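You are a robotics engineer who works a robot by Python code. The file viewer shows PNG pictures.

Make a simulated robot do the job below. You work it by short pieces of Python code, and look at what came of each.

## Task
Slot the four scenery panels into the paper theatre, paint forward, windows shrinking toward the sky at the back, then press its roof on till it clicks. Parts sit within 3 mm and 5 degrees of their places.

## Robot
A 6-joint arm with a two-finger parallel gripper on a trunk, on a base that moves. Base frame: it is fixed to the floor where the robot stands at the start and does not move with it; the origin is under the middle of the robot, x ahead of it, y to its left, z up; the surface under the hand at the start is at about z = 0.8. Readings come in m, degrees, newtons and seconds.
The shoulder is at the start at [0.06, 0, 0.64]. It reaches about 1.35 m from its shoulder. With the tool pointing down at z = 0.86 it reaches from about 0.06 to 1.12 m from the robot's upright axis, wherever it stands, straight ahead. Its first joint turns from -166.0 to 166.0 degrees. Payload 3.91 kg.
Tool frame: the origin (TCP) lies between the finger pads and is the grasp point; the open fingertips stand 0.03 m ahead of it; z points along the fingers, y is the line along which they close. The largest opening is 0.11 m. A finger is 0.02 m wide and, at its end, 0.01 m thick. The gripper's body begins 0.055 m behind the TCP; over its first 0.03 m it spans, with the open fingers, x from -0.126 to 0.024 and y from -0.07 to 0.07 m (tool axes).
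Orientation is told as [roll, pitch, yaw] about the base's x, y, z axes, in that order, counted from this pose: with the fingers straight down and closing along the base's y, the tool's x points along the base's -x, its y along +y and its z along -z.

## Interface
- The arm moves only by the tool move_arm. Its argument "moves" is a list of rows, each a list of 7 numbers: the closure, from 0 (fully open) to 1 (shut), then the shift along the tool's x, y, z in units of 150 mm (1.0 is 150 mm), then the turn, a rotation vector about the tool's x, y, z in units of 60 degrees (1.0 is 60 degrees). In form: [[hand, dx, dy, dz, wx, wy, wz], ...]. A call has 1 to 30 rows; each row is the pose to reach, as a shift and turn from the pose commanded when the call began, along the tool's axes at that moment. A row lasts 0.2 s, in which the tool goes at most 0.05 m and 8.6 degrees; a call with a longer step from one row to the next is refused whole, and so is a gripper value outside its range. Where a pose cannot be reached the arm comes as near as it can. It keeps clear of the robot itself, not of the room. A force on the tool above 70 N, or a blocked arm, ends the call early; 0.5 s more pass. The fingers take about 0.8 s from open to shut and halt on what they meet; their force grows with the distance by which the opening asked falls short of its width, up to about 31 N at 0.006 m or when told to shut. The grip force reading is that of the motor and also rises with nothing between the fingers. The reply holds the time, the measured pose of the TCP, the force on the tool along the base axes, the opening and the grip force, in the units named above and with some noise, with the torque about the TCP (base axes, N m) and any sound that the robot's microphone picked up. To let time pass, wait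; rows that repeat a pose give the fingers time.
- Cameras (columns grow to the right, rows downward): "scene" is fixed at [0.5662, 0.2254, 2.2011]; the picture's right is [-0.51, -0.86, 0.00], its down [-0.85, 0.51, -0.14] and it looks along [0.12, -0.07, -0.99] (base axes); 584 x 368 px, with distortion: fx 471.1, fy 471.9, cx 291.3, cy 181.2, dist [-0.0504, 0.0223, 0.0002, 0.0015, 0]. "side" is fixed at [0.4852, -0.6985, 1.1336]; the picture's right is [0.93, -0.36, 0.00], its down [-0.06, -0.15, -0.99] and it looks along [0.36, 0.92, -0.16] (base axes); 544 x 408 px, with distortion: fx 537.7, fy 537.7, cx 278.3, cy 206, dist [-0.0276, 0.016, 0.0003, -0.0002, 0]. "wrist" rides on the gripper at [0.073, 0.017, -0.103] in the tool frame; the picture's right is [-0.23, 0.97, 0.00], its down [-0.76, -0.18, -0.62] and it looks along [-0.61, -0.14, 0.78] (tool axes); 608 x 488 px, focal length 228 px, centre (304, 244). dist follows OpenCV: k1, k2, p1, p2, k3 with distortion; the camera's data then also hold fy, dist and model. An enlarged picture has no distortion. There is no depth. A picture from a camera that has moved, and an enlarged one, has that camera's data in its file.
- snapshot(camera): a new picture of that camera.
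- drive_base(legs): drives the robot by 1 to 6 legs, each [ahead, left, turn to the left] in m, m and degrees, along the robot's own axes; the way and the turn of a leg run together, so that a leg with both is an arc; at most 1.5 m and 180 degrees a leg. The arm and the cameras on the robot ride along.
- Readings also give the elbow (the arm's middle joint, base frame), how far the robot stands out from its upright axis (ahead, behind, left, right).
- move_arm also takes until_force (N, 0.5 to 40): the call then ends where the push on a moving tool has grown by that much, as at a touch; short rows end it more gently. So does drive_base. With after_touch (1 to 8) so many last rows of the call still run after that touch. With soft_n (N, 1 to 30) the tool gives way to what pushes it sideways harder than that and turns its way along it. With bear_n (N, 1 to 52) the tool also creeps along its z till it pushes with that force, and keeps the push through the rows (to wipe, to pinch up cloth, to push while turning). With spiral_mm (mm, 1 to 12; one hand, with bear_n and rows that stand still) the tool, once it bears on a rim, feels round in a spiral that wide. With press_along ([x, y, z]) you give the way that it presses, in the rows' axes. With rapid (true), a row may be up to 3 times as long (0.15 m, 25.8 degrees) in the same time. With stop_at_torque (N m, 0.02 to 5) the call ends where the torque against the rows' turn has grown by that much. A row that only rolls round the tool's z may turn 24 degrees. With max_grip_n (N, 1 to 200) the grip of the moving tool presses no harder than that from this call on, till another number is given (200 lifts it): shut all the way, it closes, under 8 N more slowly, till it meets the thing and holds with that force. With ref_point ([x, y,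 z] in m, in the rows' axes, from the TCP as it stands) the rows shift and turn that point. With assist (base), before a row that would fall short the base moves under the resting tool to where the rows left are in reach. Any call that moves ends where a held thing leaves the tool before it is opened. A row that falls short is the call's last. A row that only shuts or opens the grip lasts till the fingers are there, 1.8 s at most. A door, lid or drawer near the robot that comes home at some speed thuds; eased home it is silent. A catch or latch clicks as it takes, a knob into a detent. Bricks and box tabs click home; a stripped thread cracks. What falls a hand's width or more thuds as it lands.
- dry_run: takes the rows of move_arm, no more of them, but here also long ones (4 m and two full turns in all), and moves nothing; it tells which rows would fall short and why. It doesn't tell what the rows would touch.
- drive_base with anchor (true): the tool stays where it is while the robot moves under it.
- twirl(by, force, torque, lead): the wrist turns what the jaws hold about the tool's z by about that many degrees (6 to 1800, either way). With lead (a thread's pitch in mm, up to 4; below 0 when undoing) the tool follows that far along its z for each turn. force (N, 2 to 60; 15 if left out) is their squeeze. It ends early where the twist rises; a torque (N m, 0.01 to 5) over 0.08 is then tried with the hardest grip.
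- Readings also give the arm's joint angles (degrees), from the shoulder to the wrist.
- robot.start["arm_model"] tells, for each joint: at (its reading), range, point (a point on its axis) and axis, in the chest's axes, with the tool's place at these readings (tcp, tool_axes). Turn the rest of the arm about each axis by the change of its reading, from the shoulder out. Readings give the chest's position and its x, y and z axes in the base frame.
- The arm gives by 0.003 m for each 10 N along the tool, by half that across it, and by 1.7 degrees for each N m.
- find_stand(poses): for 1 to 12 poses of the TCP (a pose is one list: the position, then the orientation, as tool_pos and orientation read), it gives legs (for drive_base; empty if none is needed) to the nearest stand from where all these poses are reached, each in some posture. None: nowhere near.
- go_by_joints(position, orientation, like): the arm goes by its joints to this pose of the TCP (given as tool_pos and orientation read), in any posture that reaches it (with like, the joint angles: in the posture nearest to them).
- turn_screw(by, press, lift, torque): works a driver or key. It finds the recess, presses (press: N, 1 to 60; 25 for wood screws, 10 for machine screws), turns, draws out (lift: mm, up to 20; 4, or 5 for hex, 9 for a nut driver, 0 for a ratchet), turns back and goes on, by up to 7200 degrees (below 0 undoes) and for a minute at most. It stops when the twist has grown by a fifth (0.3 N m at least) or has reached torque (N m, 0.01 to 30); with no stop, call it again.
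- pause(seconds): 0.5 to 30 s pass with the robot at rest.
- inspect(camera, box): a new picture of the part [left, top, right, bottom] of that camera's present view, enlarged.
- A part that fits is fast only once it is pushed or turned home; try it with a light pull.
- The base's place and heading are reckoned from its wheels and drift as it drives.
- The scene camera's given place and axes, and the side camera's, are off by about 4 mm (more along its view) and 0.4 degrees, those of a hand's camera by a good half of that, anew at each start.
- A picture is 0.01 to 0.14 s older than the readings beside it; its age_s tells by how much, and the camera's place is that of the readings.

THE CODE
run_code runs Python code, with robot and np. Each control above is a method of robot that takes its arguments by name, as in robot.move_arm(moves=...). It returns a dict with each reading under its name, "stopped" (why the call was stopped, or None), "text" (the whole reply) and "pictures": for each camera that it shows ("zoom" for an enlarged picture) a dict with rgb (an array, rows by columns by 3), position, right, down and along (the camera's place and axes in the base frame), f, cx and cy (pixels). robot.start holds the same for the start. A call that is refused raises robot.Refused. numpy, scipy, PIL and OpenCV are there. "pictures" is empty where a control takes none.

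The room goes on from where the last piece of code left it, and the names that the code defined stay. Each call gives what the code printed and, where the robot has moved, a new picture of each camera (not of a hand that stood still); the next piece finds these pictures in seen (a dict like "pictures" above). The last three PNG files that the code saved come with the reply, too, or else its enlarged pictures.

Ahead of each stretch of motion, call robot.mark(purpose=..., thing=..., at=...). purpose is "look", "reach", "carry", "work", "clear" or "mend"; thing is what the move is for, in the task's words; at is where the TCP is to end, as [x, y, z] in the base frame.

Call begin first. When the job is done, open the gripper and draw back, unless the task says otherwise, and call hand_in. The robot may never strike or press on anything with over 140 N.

Request:
begin()

```text
The code runs in /workdir/runs/start0.
time: 0.0
tool_pos: [0.6647, 0.2462, 1.1486]
orientation: [-0.1, 0.0, 0.1]
wrist_force: [-0.7, -0.3, 0.1]
moment: [0.02, 0.01, -0.04]
finger_gap: 0.1101
finger_force: 0.1
joint angles: [-22.2, 6.7, 0.0, 74.0, -0.1, 99.1, 22.1]
elbow: [0.165, 0.0451, 1.2217]
robot x, y, heading: [-0.0011, -0.0023, 0.3]
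stands out: [0.794, 0.305, 0.316, 0.305]
chest position: [0.0611, 0.0002, 0.6397]
chest axes: [[1.0, 0.0, -0.0034], [0.0, 1.0, -0.001], [0.0034, 0.001, 1.0]]
at 0 s; pictures: scene, wrist, side
```

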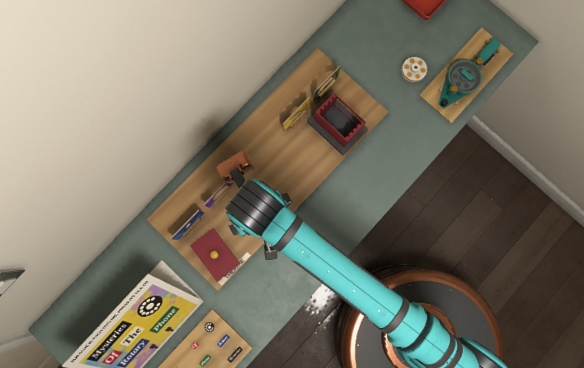

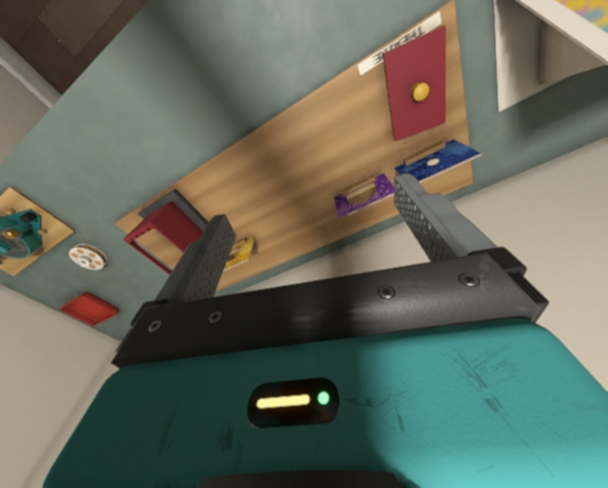

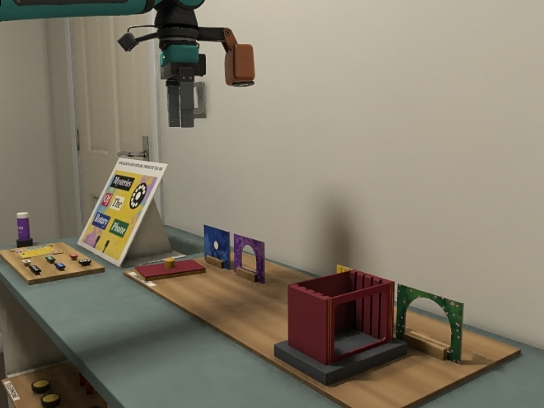

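```python
from PIL import Image
import cv2
print(robot.start.keys())
print(robot.start['arm_model'])
for k,v in robot.start['pictures'].items():
    print(k,{a:b for a,b in v.items() if a!='rgb'})
Z={}
def zoom(cam,box,name=None):
    r=robot.inspect(camera=cam,box=box)
    p=r['pictures']['zoom']
    if name:
        Z[name]=p
        Image.fromarray(p['rgb']).save(name+'.png')
    return p
p=zoom('side',[260,250,480,400],'s_th'); print(p['rgb'].shape,{a:b for a,b in p.items() if a!='rgb'})
p=zoom('side',[110,200,290,310],'s_l')
p=zoom('scene',[270,55,390,165],'t_th')
```

```text
dict_keys(['stopped', 'text', 'time', 'tool_pos', 'orientation', 'wrist_force', 'moment', 'finger_gap', 'finger_force', 'joint angles', 'elbow', 'robot x, y, heading', 'stands out', 'chest position', 'chest axes', 'pictures', 'arm_model'])
{'at': [-22.16, 6.75, 0.0, 73.99, -0.06, 99.14, 22.15], 'range': [[-164.0, 164.0], [-84.0, 118.0], [0.0, 0.0], [2.0, 147.0], [-164.0, 164.0], [-115.0, 115.0], [-172.0, 172.0]], 'point': [[-0.0016, -0.0005, -0.1493], [-0.0022, -0.0006, 0.0007], [0.0166, 0.0071, 0.1774], [0.1029, 0.0424, 0.5844], [0.2559, 0.1047, 0.6588], [0.5958, 0.2431, 0.72], [0.5962, 0.2432, 0.65]], 'axis': [[0.0034, 0.001, -1.0], [-0.3771, 0.9262, -0.0004], [0.0, 0.0, 0.0], [-0.3771, 0.9262, -0.0004], [0.9135, 0.372, 0.1644], [-0.377, 0.9262, -0.0013], [0.0058, 0.0009, -1.0]], 'slides': [False, False, False, False, False, False, False], 'tcp': [0.597, 0.2433, 0.515], 'tool_axes': [[-1.0, 0.0, -0.0058], [0.0, 1.0, 0.0009], [0.0058, 0.0009, -1.0]]}
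scene {'position': array([0.5662, 0.2254, 2.2011]), 'right': array([-0.5108, -0.8597,  0.    ]), 'down': array([-0.8514,  0.5059, -0.1385]), 'along': array([ 0.1191, -0.0707, -0.9904]), 'f': 471.1, 'cx': 291.3, 'cy': 181.2, 'fy': 471.9, 'dist': array([-0.0504,  0.0223,  0.0002,  0.0015,  0.    ]), 'model': 'radial', 'age_s': 0.082}
wrist {'position': array([0.5917, 0.2622, 1.2509]), 'right': array([ 0.2277,  0.9737, -0.0017]), 'down': array([ 0.7625, -0.1773,  0.6223]), 'along': array([ 0.6055, -0.143 , -0.7828]), 'f': 228.3, 'cx': 304.0, 'cy': 244.0, 'age_s': 0.091}
side {'position': array([ 0.4852, -0.6985,  1.1336]), 'right': array([ 0.9321, -0.3622,  0.    ]), 'down': array([-0.0577, -0.1483, -0.9873]), 'along': array([ 0.3576,  0.9202, -0.1591]), 'f': 537.7, 'cx': 278.3, 'cy': 206.0, 'fy': 537.7, 'dist': array([-0.0276,  0.016 ,  0.0003, -0.0002,  0.    ]), 'model': 'radial', 'age_s': 0.09}
(410, 544, 3) {'position': array([ 0.4852, -0.6985,  1.1336]), 'right': array([ 0.9321, -0.3622,  0.    ]), 'down': array([-0.0577, -0.1483, -0.9873]), 'along': array([ 0.3576,  0.9202, -0.1591]), 'f': 1321.4, 'cx': 44.9, 'cy': -89.2, 'age_s': 0.09}
at 0 s; pictures: s_th.png, s_l.png, t_th.png
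```

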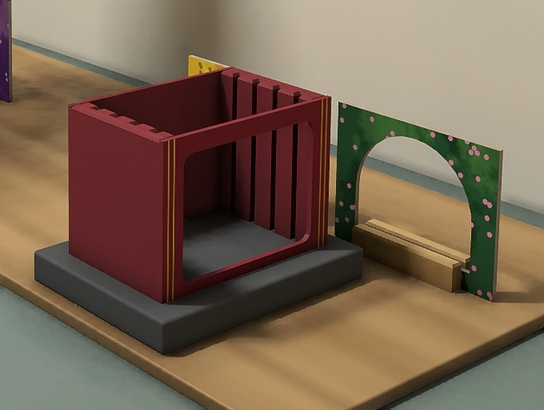

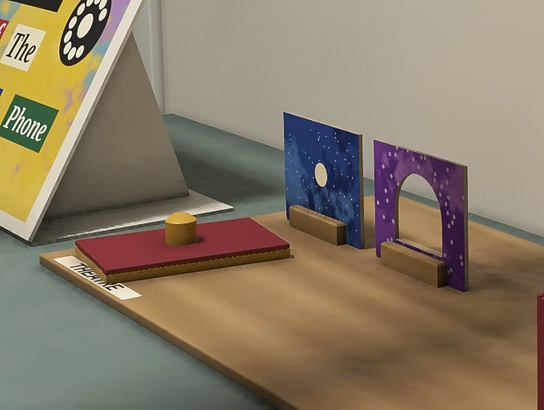

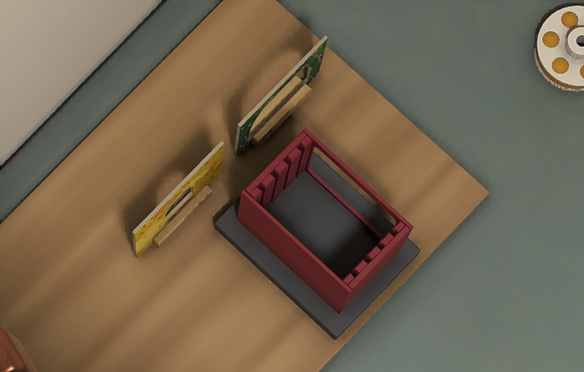

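```python
def zoom(cam,box,name=None,scale=2):
    r=robot.inspect(camera=cam,box=box)
    p=r['pictures']['zoom']
    if name:
        Z[name]=p
        im=Image.fromarray(p['rgb']); im=im.resize((im.width*scale,im.height*scale),Image.LANCZOS); im.save(name+'.png')
    return p
p=zoom('scene',[295,90,383,156],'t_th');print(p['rgb'].shape,{a:b for a,b in p.items() if a!='rgb'})
p=zoom('scene',[265,62,365,135],'t_p1');print(p['rgb'].shape,{a:b for a,b in p.items() if a!='rgb'})
p=zoom('scene',[155,175,255,245],'t_p2');print(p['rgb'].shape,{a:b for a,b in p.items() if a!='rgb'})
```

```text
(372, 584, 3) {'position': array([0.5662, 0.2254, 2.2011]), 'right': array([-0.5108, -0.8597,  0.    ]), 'down': array([-0.8514,  0.5059, -0.1385]), 'along': array([ 0.1191, -0.0707, -0.9904]), 'f': 2651.3, 'cx': 22.8, 'cy': 513.7, 'age_s': 0.082}
(372, 584, 3) {'position': array([0.5662, 0.2254, 2.2011]), 'right': array([-0.5108, -0.8597,  0.    ]), 'down': array([-0.8514,  0.5059, -0.1385]), 'along': array([ 0.1191, -0.0707, -0.9904]), 'f': 2391.0, 'cx': 171.3, 'cy': 606.1, 'age_s': 0.082}
(372, 584, 3) {'position': array([0.5662, 0.2254, 2.2011]), 'right': array([-0.5108, -0.8597,  0.    ]), 'down': array([-0.8514,  0.5059, -0.1385]), 'along': array([ 0.1191, -0.0707, -0.9904]), 'f': 2495.2, 'cx': 751.4, 'cy': 32.8, 'age_s': 0.082}
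at 0 s; pictures: t_th.png, t_p1.png, t_p2.png
```

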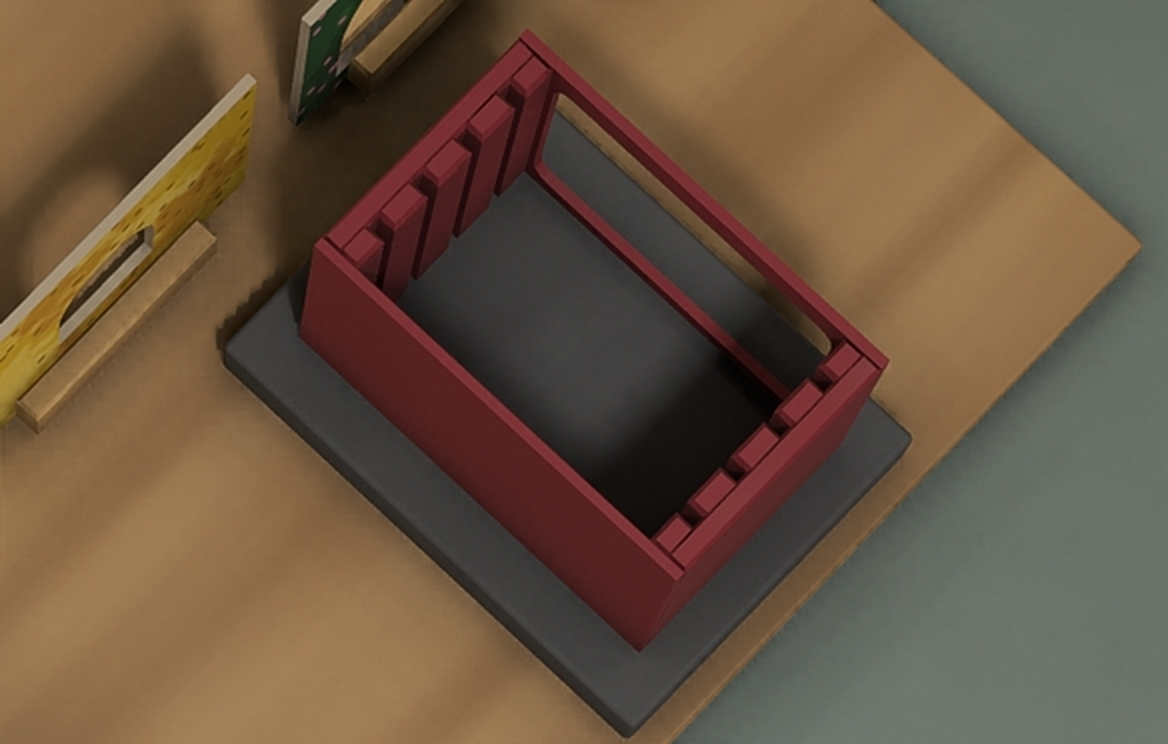

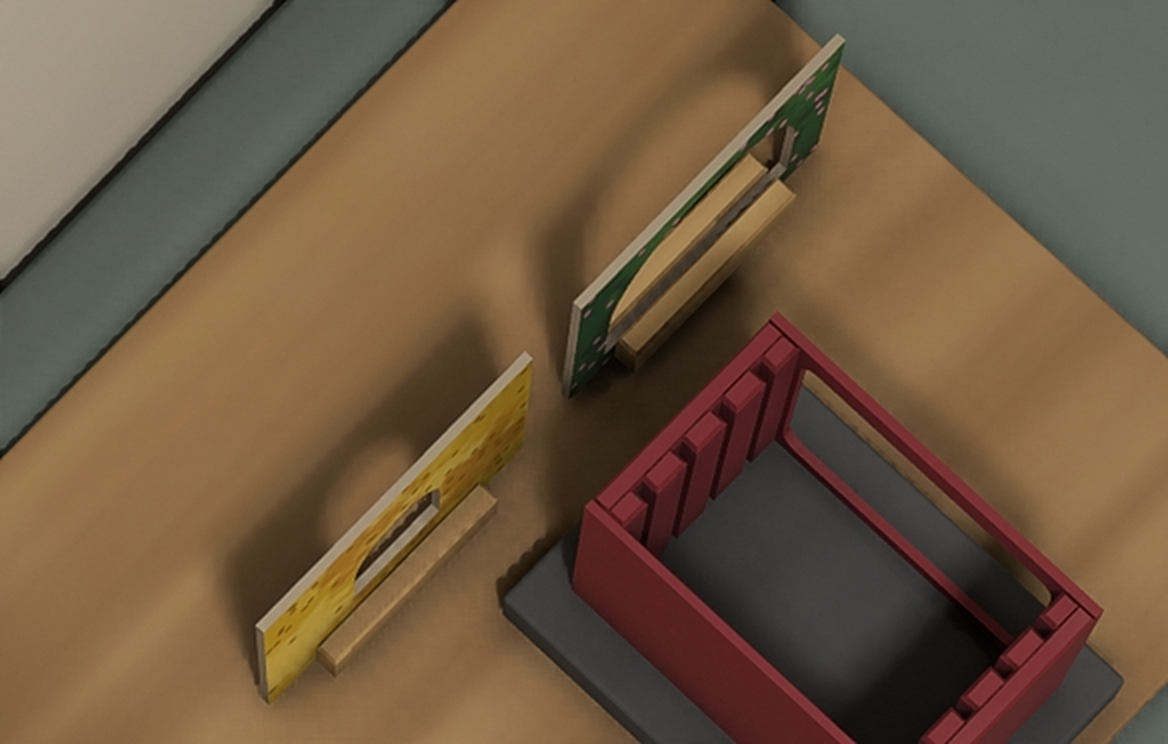

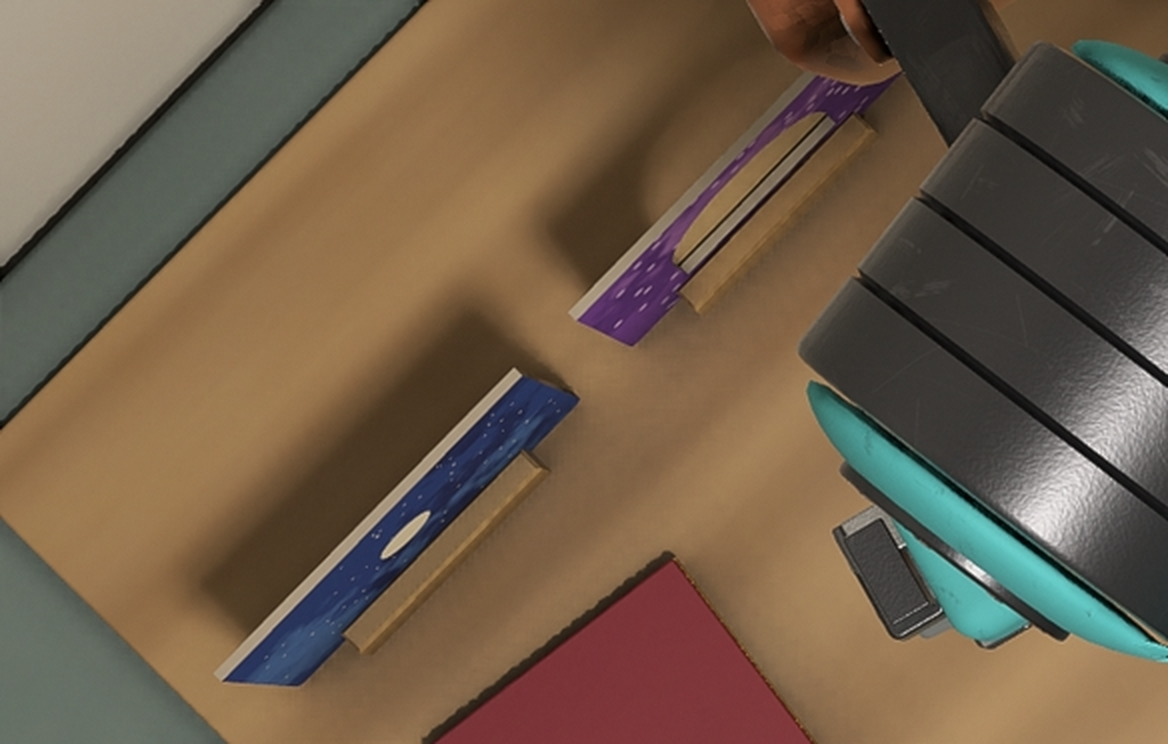

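```python
p=zoom('side',[280,258,400,372],'s_th');print(p['rgb'].shape,{a:b for a,b in p.items() if a!='rgb'})
p=zoom('side',[375,275,485,370],'s_g');print(p['rgb'].shape,{a:b for a,b in p.items() if a!='rgb'})
p=zoom('side',[190,218,281,286],'s_p2');print(p['rgb'].shape,{a:b for a,b in p.items() if a!='rgb'})
```

```text
(410, 544, 3) {'position': array([ 0.4852, -0.6985,  1.1336]), 'right': array([ 0.9321, -0.3622,  0.    ]), 'down': array([-0.0577, -0.1483, -0.9873]), 'along': array([ 0.3576,  0.9202, -0.1591]), 'f': 1921.8, 'cx': 50.5, 'cy': -186.0, 'age_s': 0.09}
(410, 544, 3) {'position': array([ 0.4852, -0.6985,  1.1336]), 'right': array([ 0.9321, -0.3622,  0.    ]), 'down': array([-0.0577, -0.1483, -0.9873]), 'along': array([ 0.3576,  0.9202, -0.1591]), 'f': 2299.6, 'cx': -379.8, 'cy': -295.6, 'age_s': 0.09}
(410, 544, 3) {'position': array([ 0.4852, -0.6985,  1.1336]), 'right': array([ 0.9321, -0.3622,  0.    ]), 'down': array([-0.0577, -0.1483, -0.9873]), 'along': array([ 0.3576,  0.9202, -0.1591]), 'f': 3209.0, 'cx': 527.7, 'cy': -70.0, 'age_s': 0.09}
at 0 s; pictures: s_th.png, s_g.png, s_p2.png
```

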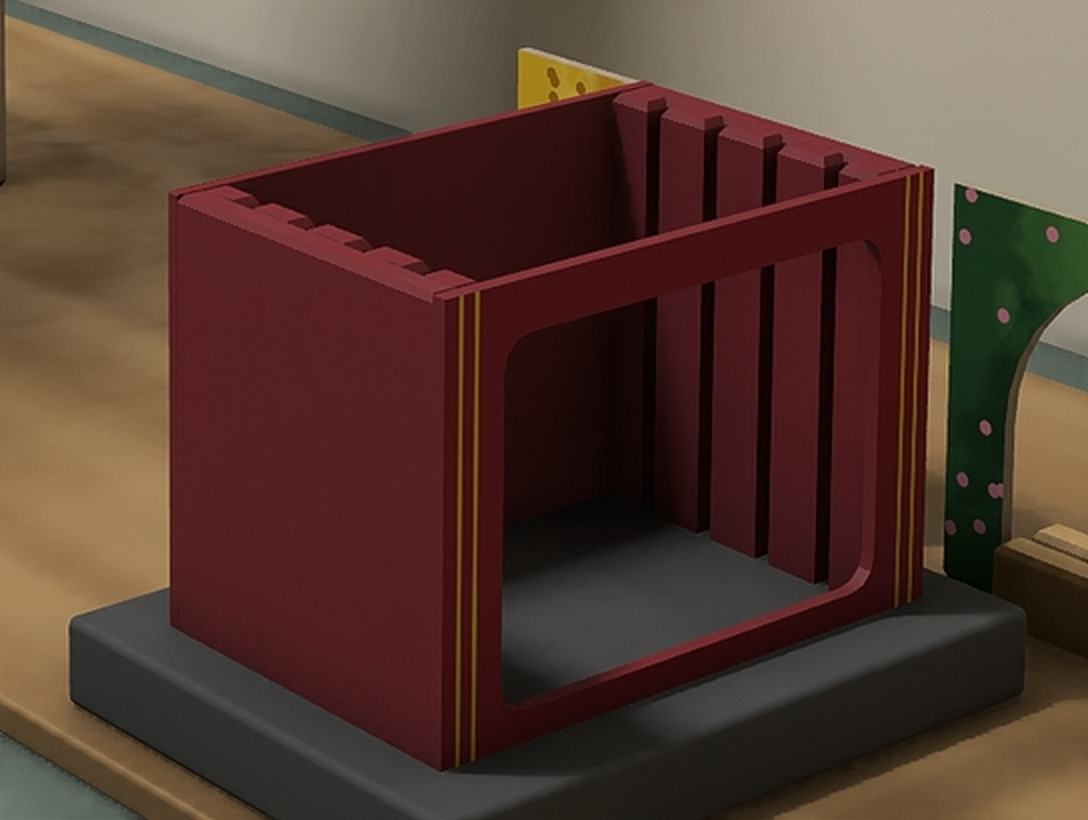

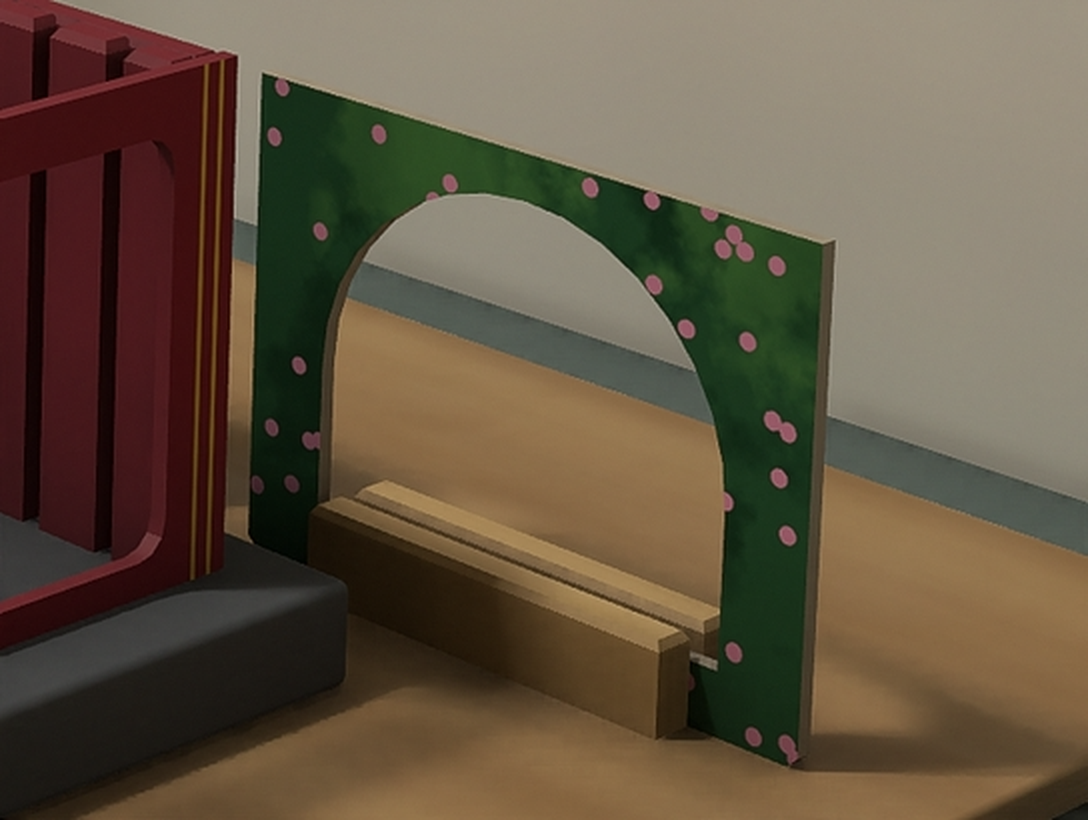

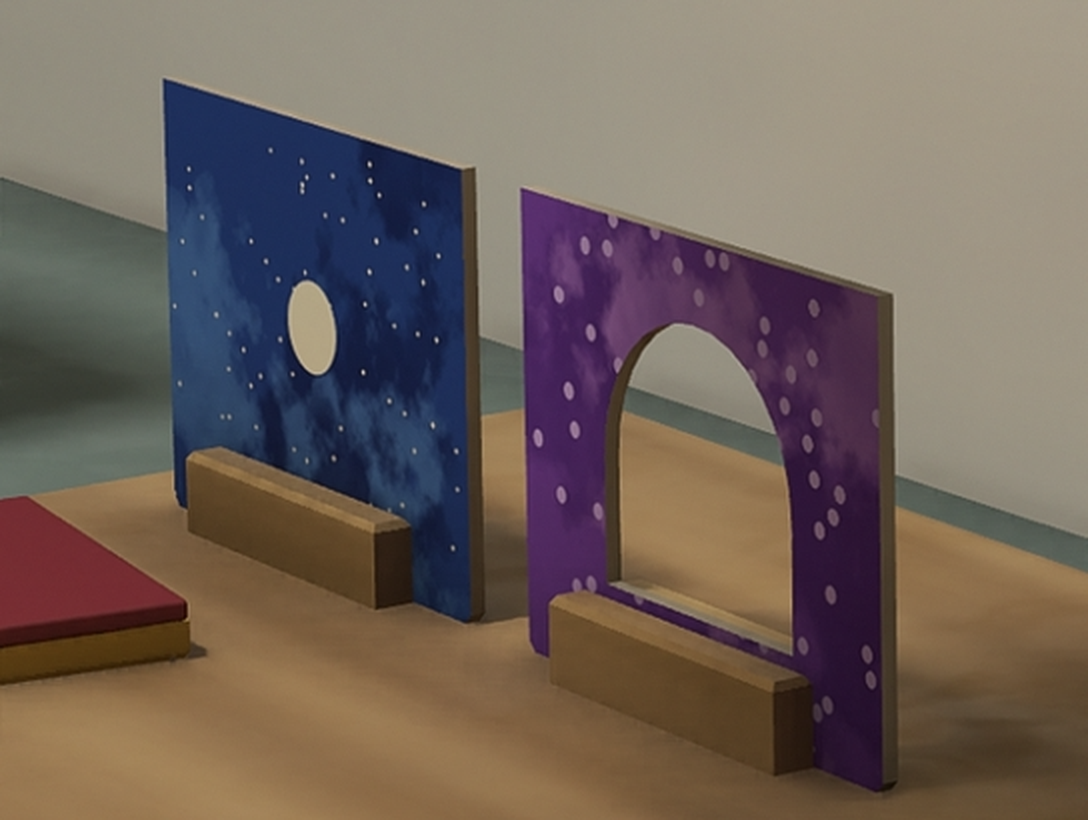

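```python
p=zoom('scene',[175,222,265,292],'t_roof')
p=zoom('side',[122,235,213,303],'s_roof')
p=zoom('wrist',[320,10,490,225],'w0_a')
def ray(p,uv,s=2):
    u,v=uv[0]/s,uv[1]/s
    d=p['along']+p['right']*(u-p['cx'])/p['f']+p['down']*(v-p['cy'])/p.get('fy',p['f'])
    return np.array(p['position']),d/np.linalg.norm(d)
def tri(rs):
    A=np.zeros((3,3));b=np.zeros(3)
    for o,d in rs:
        M=np.eye(3)-np.outer(d,d);A+=M;b+=M@o
    x=np.linalg.solve(A,b)
    return x,[np.linalg.norm(np.cross(x-o,d)) for o,d in rs]
def onz(p,uv,z,s=2):
    o,d=ray(p,uv,s);return o+d*(z-o[2])/d[2]
def proj(p,X,s=2):
    v=np.array(X)-p['position']
    z=v@p['along']
    return np.stack([(v@p['right']/z*p['f']+p['cx'])*s,(v@p['down']/z*p.get('fy',p['f'])+p['cy'])*s],-1)
np.set_printoptions(precision=4,suppress=True,linewidth=160)
pts={'th_front_far':[('t_th',(527,30)),('s_th',(934,168))],
'th_front_near':[('t_th',(889,362)),('s_th',(444,299))],
'th_back_near':[('t_th',(677,580)),('s_th',(168,192))],
'th_back_far':[('t_th',(315,244)),('s_th',(643,80))],
'th_back_near_bot':[('t_th',(640,652)),('s_th',(171,626))],
'g_topL':[('t_p1',(581,309)),('s_g',(262,73))],
'g_topR':[('t_p1',(846,41)),('s_g',(822,245))],
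'b_topL':[('t_p2',(223,681)),('s_p2',(163,79))],
'b_topR':[('t_p2',(522,375)),('s_p2',(462,169))],
'p_topL':[('t_p2',(578,320)),('s_p2',(521,189))],
'b_botR':[('t_p2',(579,399)),('s_p2',(471,619))],
'p_botL':[('t_p2',(632,347)),('s_p2',(531,648))],
'y_topL':[('t_p1',(264,631)),('s_th',(519,50))],
}
P={}
for k,v in pts.items():
    x,e=tri([ray(Z[n],uv) for n,uv in v]);P[k]=x;print(k,x,np.array(e))
```

```text
th_front_far [ 0.8807 -0.102   0.9165] [0.0047 0.0047]
th_front_near [ 0.7618 -0.1344  0.9162] [0.0048 0.0048]
th_back_near [ 0.7417 -0.0597  0.9155] [0.0048 0.0048]
th_back_far [ 0.8604 -0.0272  0.916 ] [0.0044 0.0044]
th_back_near_bot [ 0.742  -0.06    0.8303] [0.0053 0.0053]
g_topL [ 0.9144 -0.0597  0.8974] [0.0045 0.0045]
g_topR [ 0.9429 -0.1656  0.8982] [0.0042 0.0042]
b_topL [0.76   0.4996 0.8941] [0.0056 0.0056]
b_topR [0.7896 0.3937 0.8948] [0.0055 0.0055]
p_topL [0.7947 0.374  0.8946] [0.0055 0.0055]
b_botR [0.7898 0.3941 0.8112] [0.0057 0.0057]
p_botL [0.7951 0.3743 0.8105] [0.0058 0.0058]
y_topL [0.8801 0.0653 0.8966] [0.0046 0.0046]
at 0 s; pictures: t_roof.png, s_roof.png, w0_a.png
```

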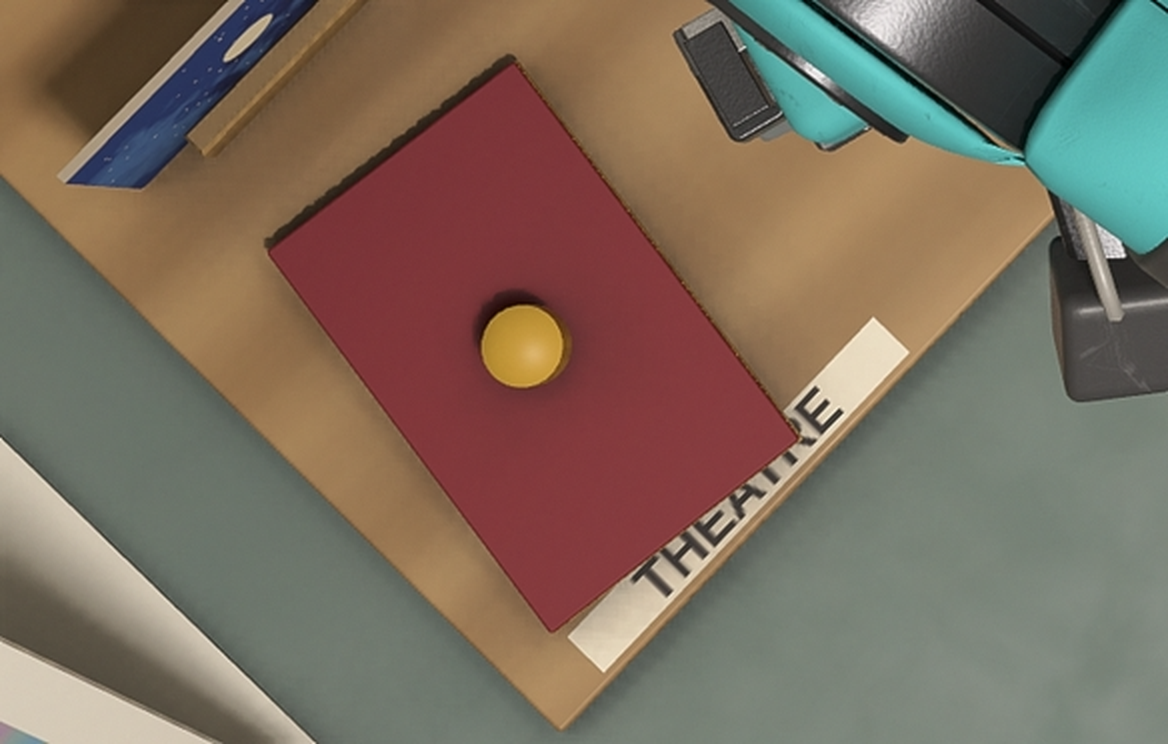

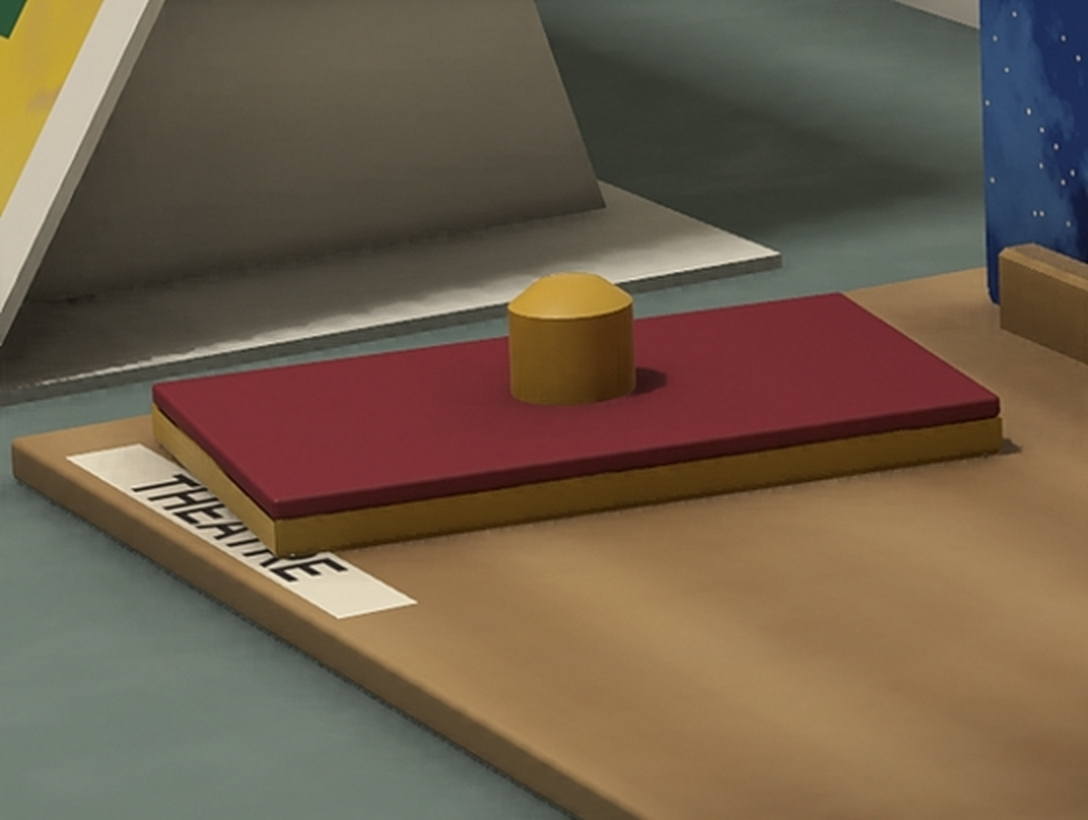

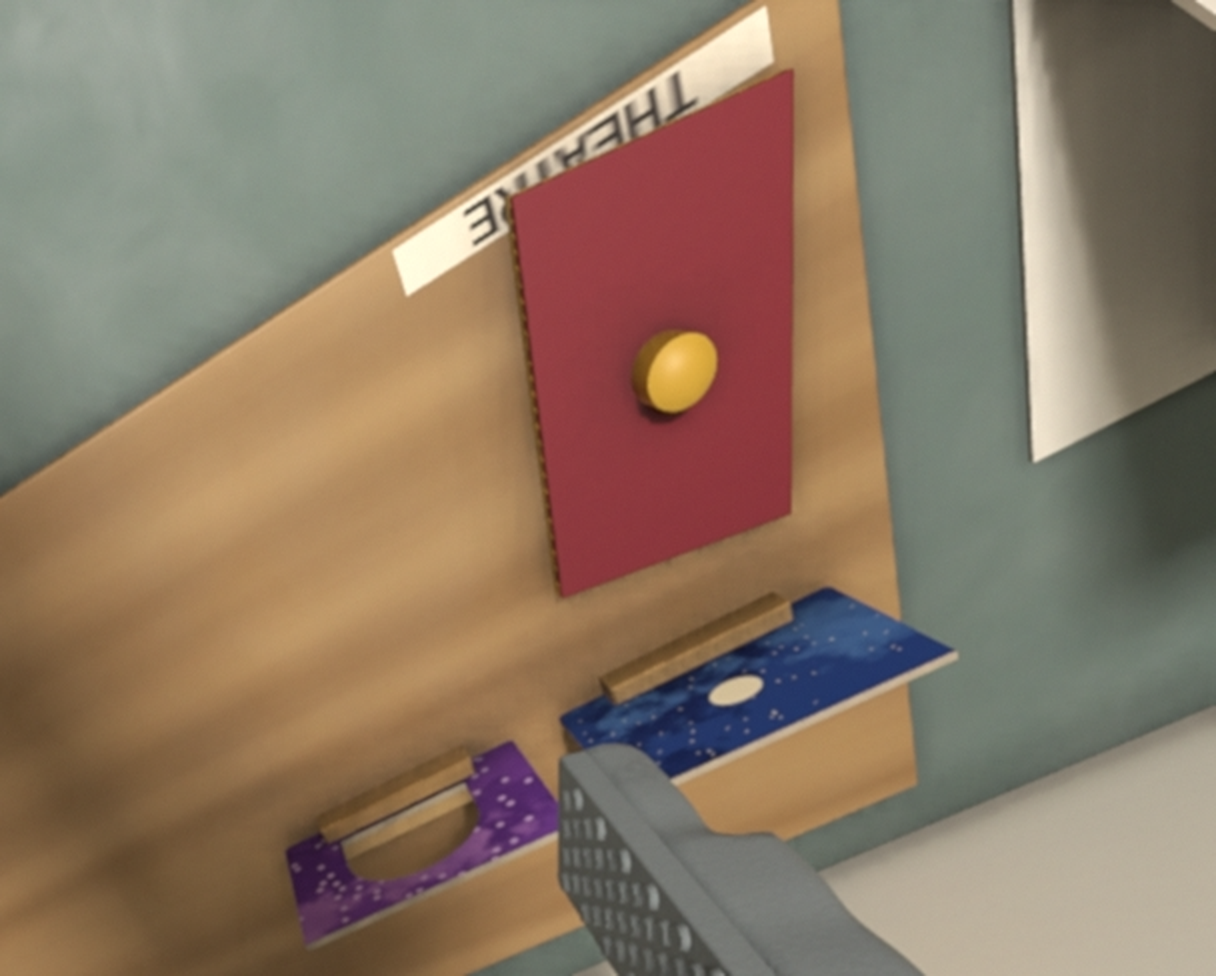

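```python
p=zoom('side',[135,60,226,132],'s_f0')
p=zoom('wrist',[120,170,300,330],'w0_fl')
p=zoom('wrist',[360,150,540,310],'w0_fr')
print({a:b for a,b in p.items() if a!='rgb'})
```

```text
{'position': array([0.5917, 0.2622, 1.2509]), 'right': array([ 0.2277,  0.9737, -0.0017]), 'down': array([ 0.7625, -0.1773,  0.6223]), 'along': array([ 0.6055, -0.143 , -0.7828]), 'f': 696.2, 'cx': -141.3, 'cy': 286.7, 'age_s': 0.091}
at 0 s; pictures: s_f0.png, w0_fl.png, w0_fr.png
```

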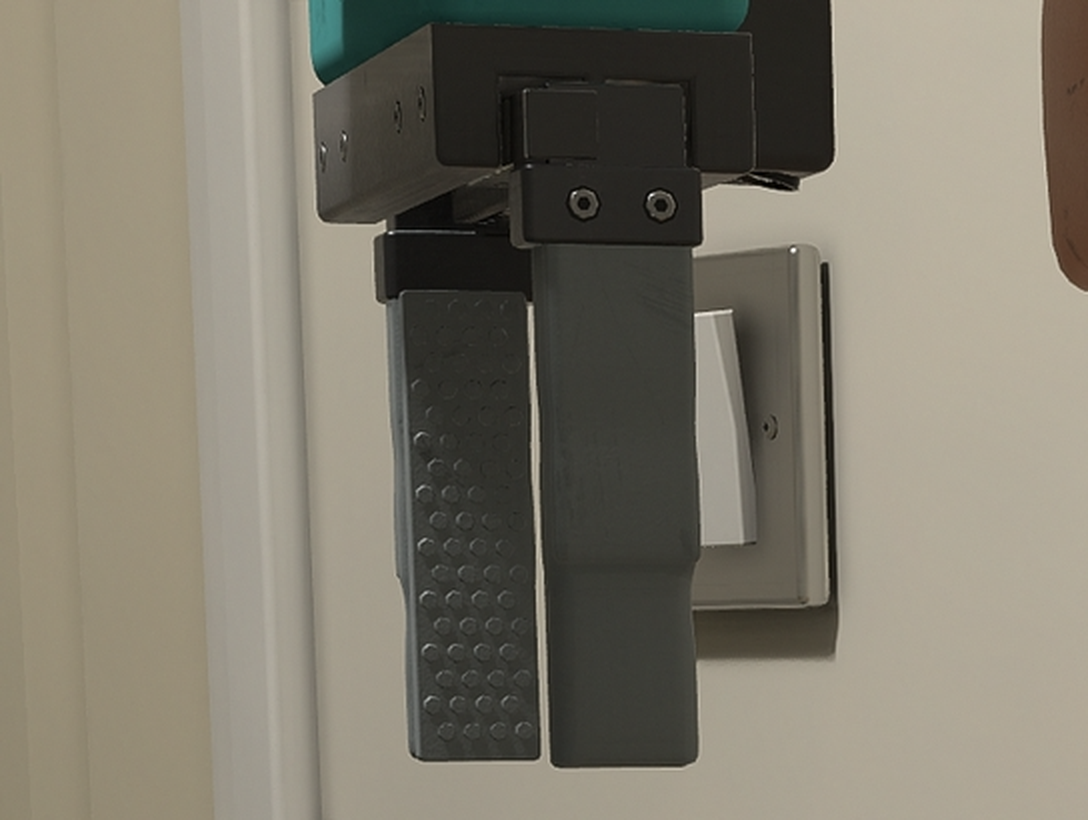

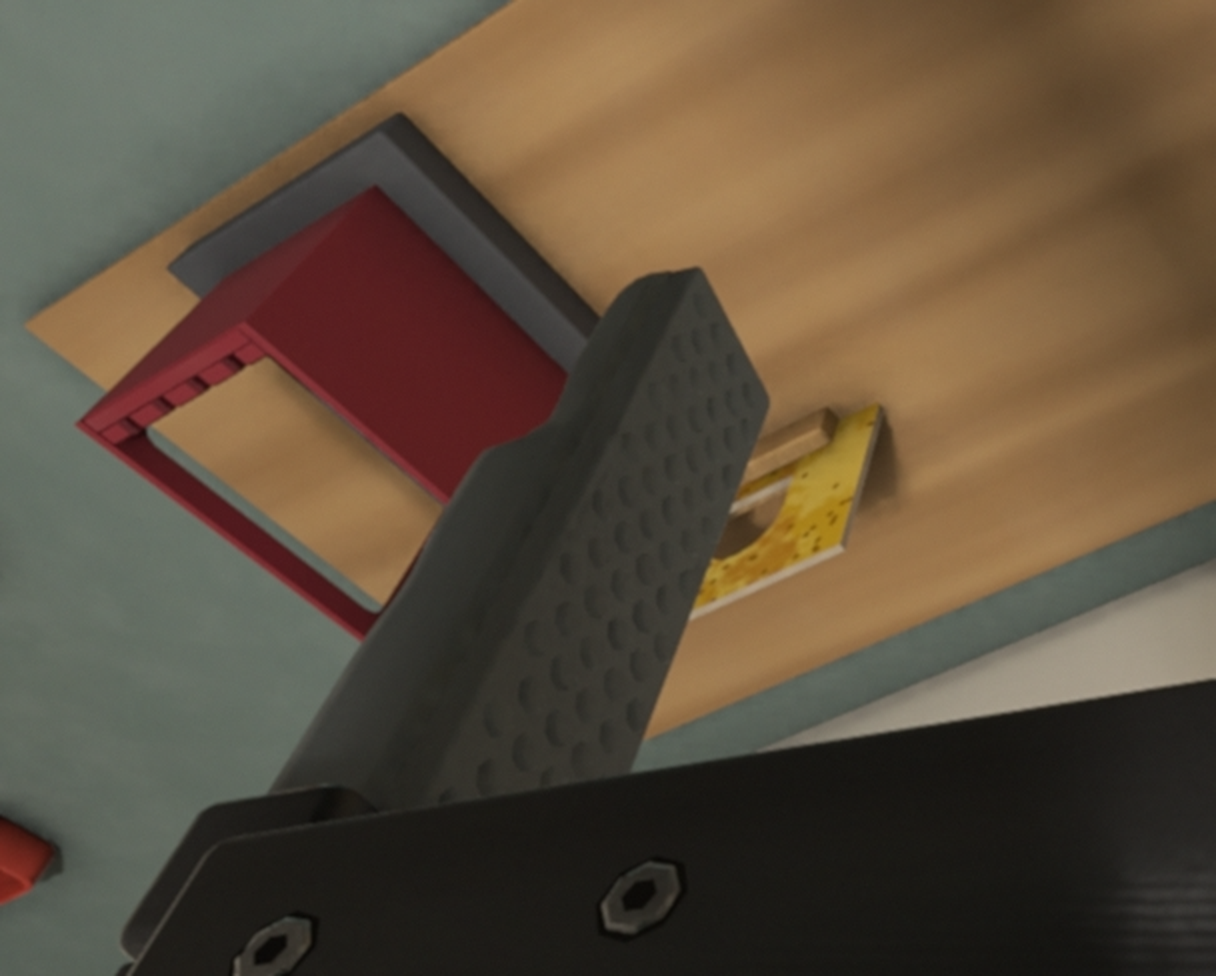

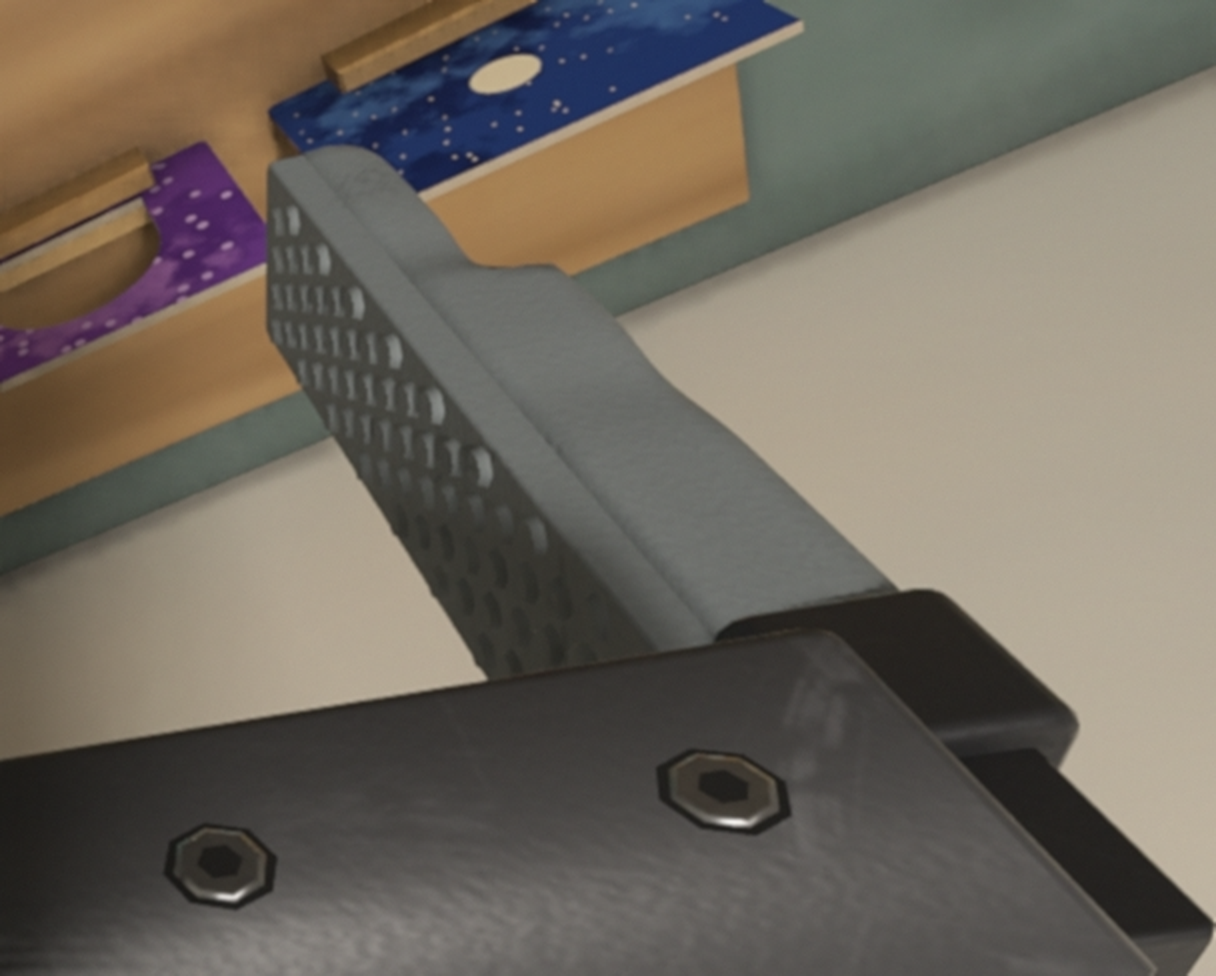

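```python
from scipy.spatial.transform import Rotation as Ro
from scipy.optimize import least_squares
R0=np.diag([-1.,1,-1])
def Rof(o): return Ro.from_euler('xyz',o,degrees=True).as_matrix()@R0
def oof(R): return Ro.from_matrix(R@R0.T).as_euler('xyz',degrees=True)
print(robot.start['tool_pos'],robot.start['orientation'])
T0=np.array(robot.start['tool_pos']);Rs=Rof(robot.start['orientation'])
for sx in(-1,1):
  for y in(-0.065,-0.055,0.055,0.065):
    X=T0+Rs@np.array([sx*0.01,y,0.03])
    print(sx,y,proj(Z['s_f0'],X),proj(Z['w0_fl'],X),proj(Z['w0_fr'],X))
w=robot.start['pictures']['wrist']
print(Rs.T@(w['position']-T0),Rs.T@w['right'],Rs.T@w['down'],Rs.T@w['along'])
for i in range(3):
    r=robot.snapshot(camera='wrist');print(r['text'],{a:b for a,b in list(r['pictures'].values())[0].items() if a!='rgb'})
```

```text
[0.6647, 0.2462, 1.1486] [-0.1, 0.0, 0.1]
-1 -0.065 [672.1478 780.7972] [678.3355 413.3619] [-785.6645  535.3619]
-1 -0.055 [657.4179 779.841 ] [756.6125 397.769 ] [-707.3875  519.769 ]
-1 0.055 [513.4548 770.4957] [1717.0991  206.4381] [253.0991 328.4381]
-1 0.065 [501.813 769.74 ] [1814.598   187.0161] [350.598  309.0161]
1 -0.065 [534.3302 781.6638] [596.9316 271.8864] [-867.0684  393.8864]
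1 -0.055 [520.9182 780.6907] [680.6834 253.7212] [-783.3166  375.7212]
1 0.055 [389.9555 771.1897] [1717.8065   28.7755] [253.8065 150.7755]
1 0.065 [379.3745 770.4221] [1824.0726    5.727 ] [360.0726 127.727 ]
[ 0.073   0.0159 -0.1023] [-0.2294  0.9733  0.    ] [-0.7622 -0.1797 -0.622 ] [-0.6052 -0.1427  0.7831]
taken {'position': array([0.5917, 0.2622, 1.2509]), 'right': array([ 0.2277,  0.9737, -0.0017]), 'down': array([ 0.7625, -0.1773,  0.6223]), 'along': array([ 0.6055, -0.143 , -0.7828]), 'f': 228.3, 'cx': 304.0, 'cy': 244.0, 'age_s': 0.091}
taken {'position': array([0.5917, 0.2622, 1.2509]), 'right': array([ 0.2277,  0.9737, -0.0017]), 'down': array([ 0.7625, -0.1773,  0.6223]), 'along': array([ 0.6055, -0.143 , -0.7828]), 'f': 228.3, 'cx': 304.0, 'cy': 244.0, 'age_s': 0.091}
taken {'position': array([0.5917, 0.2622, 1.2509]), 'right': array([ 0.2277,  0.9737, -0.0017]), 'down': array([ 0.7625, -0.1773,  0.6223]), 'along': array([ 0.6055, -0.143 , -0.7828]), 'f': 228.3, 'cx': 304.0, 'cy': 244.0, 'age_s': 0.091}
at 0 s; pictures: none, as the robot has not moved
```

```python
OBS={
'th_ff':[('t_th',(527,30)),('s_th',(934,168))],
'th_fn':[('t_th',(889,362)),('s_th',(444,299)),('w0_fl',(77,425))],
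'th_bn':[('t_th',(677,580)),('s_th',(168,192)),('w0_fl',(247,322))],
'th_bf':[('t_th',(315,244)),('s_th',(643,80))],
'th_bn0':[('t_th',(640,652)),('s_th',(171,626)),('w0_fl',(377,185))],
'g_L':[('t_p1',(581,309)),('s_g',(262,73))],
'g_R':[('t_p1',(846,41)),('s_g',(822,245))],
'b_L':[('t_p2',(223,681)),('s_p2',(163,79)),('w0_a',(956,651))],
'b_R':[('t_p2',(522,375)),('s_p2',(462,169))],
'moon':[('t_p2',(405,535)),('s_p2',(312,327)),('w0_a',(736,690))],
'p_L':[('t_p2',(578,320)),('s_p2',(521,189))],
'p_R':[('s_p2',(878,295)),('w0_a',(306,942))],
'y_L':[('t_p1',(264,631)),('s_th',(519,50)),('w0_fl',(841,545))],
'lab1':[('t_roof',(873,317)),('s_roof',(417,602)),('w0_a',(407,296))],
'lab2':[('t_roof',(910,351)),('s_roof',(338,618)),('w0_a',(392,251))],
'lab3':[('t_roof',(604,672)),('s_roof',(66,457)),('w0_a',(766,5))],
'lab4':[('t_roof',(568,637)),('s_roof',(140,444)),('w0_a',(773,62))],
'rA':[('t_roof',(516,63)),('s_roof',(999,398)),('w0_a',(562,598))],
'rB':[('t_roof',(799,438)),('s_roof',(274,503)),('w0_a',(514,199))],
'rC':[('t_roof',(552,632)),('s_roof',(153,385)),('w0_a',(793,70))],
'rD':[('t_roof',(268,252)),('s_roof',(840,292)),('w0_a',(792,513))],
'brd_nr':[('t_th',(1141,244)),('w0_fl',(25,325))],
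'brd_fl':[('w0_a',(917,783))],
}
del OBS['brd_fl']
# wrist mount (nominal)
az=np.arctan2(0.2294,0.9733)
CM=np.array([0.073,0.0172,-0.103])
CR=np.array([[-0.2294,0.9733,0],[-0.7622,-0.1797,-0.622],[-0.6052,-0.1427,0.7831]]).T
CR=Ro.from_matrix(CR).as_matrix()
def camR(p): return np.stack([p['right'],p['down'],p['along']],1)
def tool_from_cam(p):
    R=Ro.from_matrix(camR(p)@CR.T).as_matrix();return p['position']-R@CM,R
POSE={0:tool_from_cam(w)}
print(POSE[0][0],oof(POSE[0][1]))
# tool-fixed observations: (pose id, tool point, picture, uv)
TOBS=[(0,(0.0095,-0.055,0.0297),'w0_fl',(699,267)),(0,(-0.0095,-0.055,0.0297),'w0_fl',(771,403)),
(0,(0.0095,0.055,0.0297),'w0_fr',(269,165)),(0,(-0.0095,0.055,0.0297),'w0_fr',(267,333)),
(0,(-0.01,0.055,0.03),'s_f0',(541.5,759)),(0,(0.01,-0.055,0.03),'s_f0',(550,768))]
def camkind(n): return {'t':0,'s':1,'w':2}[n[0]]
def corr(p,kind,c):
    d=c[kind*6:kind*6+6];R=camR(p)
    q=dict(p);q['position']=p['position']+R@d[:3]
    R2=R@Ro.from_rotvec(d[3:]).as_matrix()
    q['right'],q['down'],q['along']=R2.T
    return q
SIG=np.array([.003,.003,.006]+[np.radians(.3)]*3+[.003,.003,.006]+[np.radians(.3)]*3+[.0017,.0017,.003]+[np.radians(.17)]*3)
SAMEZ=[['th_ff','th_fn','th_bn','th_bf'],['g_L','g_R','b_L','b_R','p_L','p_R','y_L'],['lab1','lab2','lab3','lab4','brd_nr'],['rA','rB','rC','rD']]
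VERT=[('th_bn','th_bn0')]
def BA(verbose=True):
    names=list(OBS)
    x0=np.concatenate([np.zeros(18)]+[tri([ray(Z[n],uv) for n,uv in OBS[k]])[0] for k in names])
    def res(x,lab=False):
        c=x[:18];X=dict(zip(names,x[18:].reshape(-1,3)));r=[c/SIG];L=[]
        cache={}
        def cp(n):
            if n not in cache: cache[n]=corr(Z[n],camkind(n),c)
            return cache[n]
        for k in names:
            for n,uv in OBS[k]:
                e=proj(cp(n),X[k])-uv;r.append(e/1.5);L.append((k,n,e))
        for pid,tp,n,uv in TOBS:
            e=proj(cp(n),POSE[pid][0]+POSE[pid][1]@np.array(tp))-uv;r.append(e/2.5);L.append((tp,n,e))
        for g in SAMEZ:
            z=np.array([X[k][2] for k in g if k in X]);r.append((z-z.mean())/0.0003)
        for a,b in VERT: r.append((X[a]-X[b])[:2]/0.0002)
        if lab: return L
        return np.concatenate(r)
    s=least_squares(res,x0,x_scale=0.001,loss='soft_l1',f_scale=2)
    cov=np.linalg.inv(s.jac.T@s.jac);sd=np.sqrt(np.diag(cov))
    X=dict(zip(names,s.x[18:].reshape(-1,3)))
    if verbose:
        print('cost',s.cost);print((s.x[:18]/SIG).reshape(3,6))
        for i,k in enumerate(names): print(k,X[k],sd[18+3*i:21+3*i]*1000)
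        for l in res(s.x,True):
            if np.abs(l[2]).max()>2.5: print(l)
    return s.x[:18],X
C,X=BA()
```

```text
[0.6647 0.2449 1.1479] [-0.0997 -0.0019  0.1   ]
cost 21.712720531530962
[[-0.5639 -0.6311  3.3354  0.2375 -0.2917 -0.8451]
 [-0.0703  0.9093  1.5893  0.0293 -1.2906  1.2275]
 [-1.6647 -0.538  -0.1259 -0.2507 -0.2832  0.9704]]
th_ff [ 0.8811 -0.095   0.9135] [1.1648 1.5228 0.9799]
th_fn [ 0.7635 -0.1276  0.9136] [0.8454 1.5492 0.9792]
th_bn [ 0.7429 -0.0542  0.9134] [0.7384 1.3061 0.9713]
th_bf [ 0.8602 -0.0213  0.9135] [1.0421 1.2851 0.9772]
th_bn0 [ 0.7429 -0.0543  0.8288] [0.7565 1.3161 1.3104]
g_L [ 0.914  -0.053   0.8945] [1.245  1.4233 1.0507]
g_R [ 0.9434 -0.1575  0.8945] [1.4283 1.7726 1.0567]
b_L [0.7572 0.4965 0.8944] [0.7643 1.0432 1.0575]
b_R [0.7871 0.3926 0.8945] [0.7743 0.8461 1.0492]
moon [0.7721 0.4449 0.8557] [0.7872 0.9339 1.22  ]
p_L [0.7923 0.3732 0.8944] [0.7782 0.8155 1.0492]
p_R [0.8221 0.2694 0.8946] [0.8569 0.7518 1.045 ]
y_L [0.879  0.0701 0.8945] [1.0373 0.996  1.0591]
lab1 [0.6255 0.3415 0.8112] [0.5636 0.6968 1.342 ]
lab2 [0.6123 0.3375 0.8113] [0.5668 0.6859 1.3427]
lab3 [0.5799 0.4514 0.8112] [0.6595 0.935  1.3507]
lab4 [0.5932 0.4551 0.8112] [0.6494 0.946  1.3502]
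rA [0.7345 0.3907 0.8212] [0.6998 0.8067 1.309 ]
rB [0.6072 0.3742 0.8212] [0.5774 0.7473 1.3059]
rC [0.5962 0.4566 0.8213] [0.6379 0.9416 1.3114]
rD [0.7237 0.4737 0.8213] [0.7392 1.0079 1.3159]
brd_nr [ 0.7718 -0.231   0.8112] [1.104  2.0378 1.3791]
('p_R', 'w0_a', array([0.2984, 3.8165]))
at 0 s; pictures: none, as the robot has not moved
```

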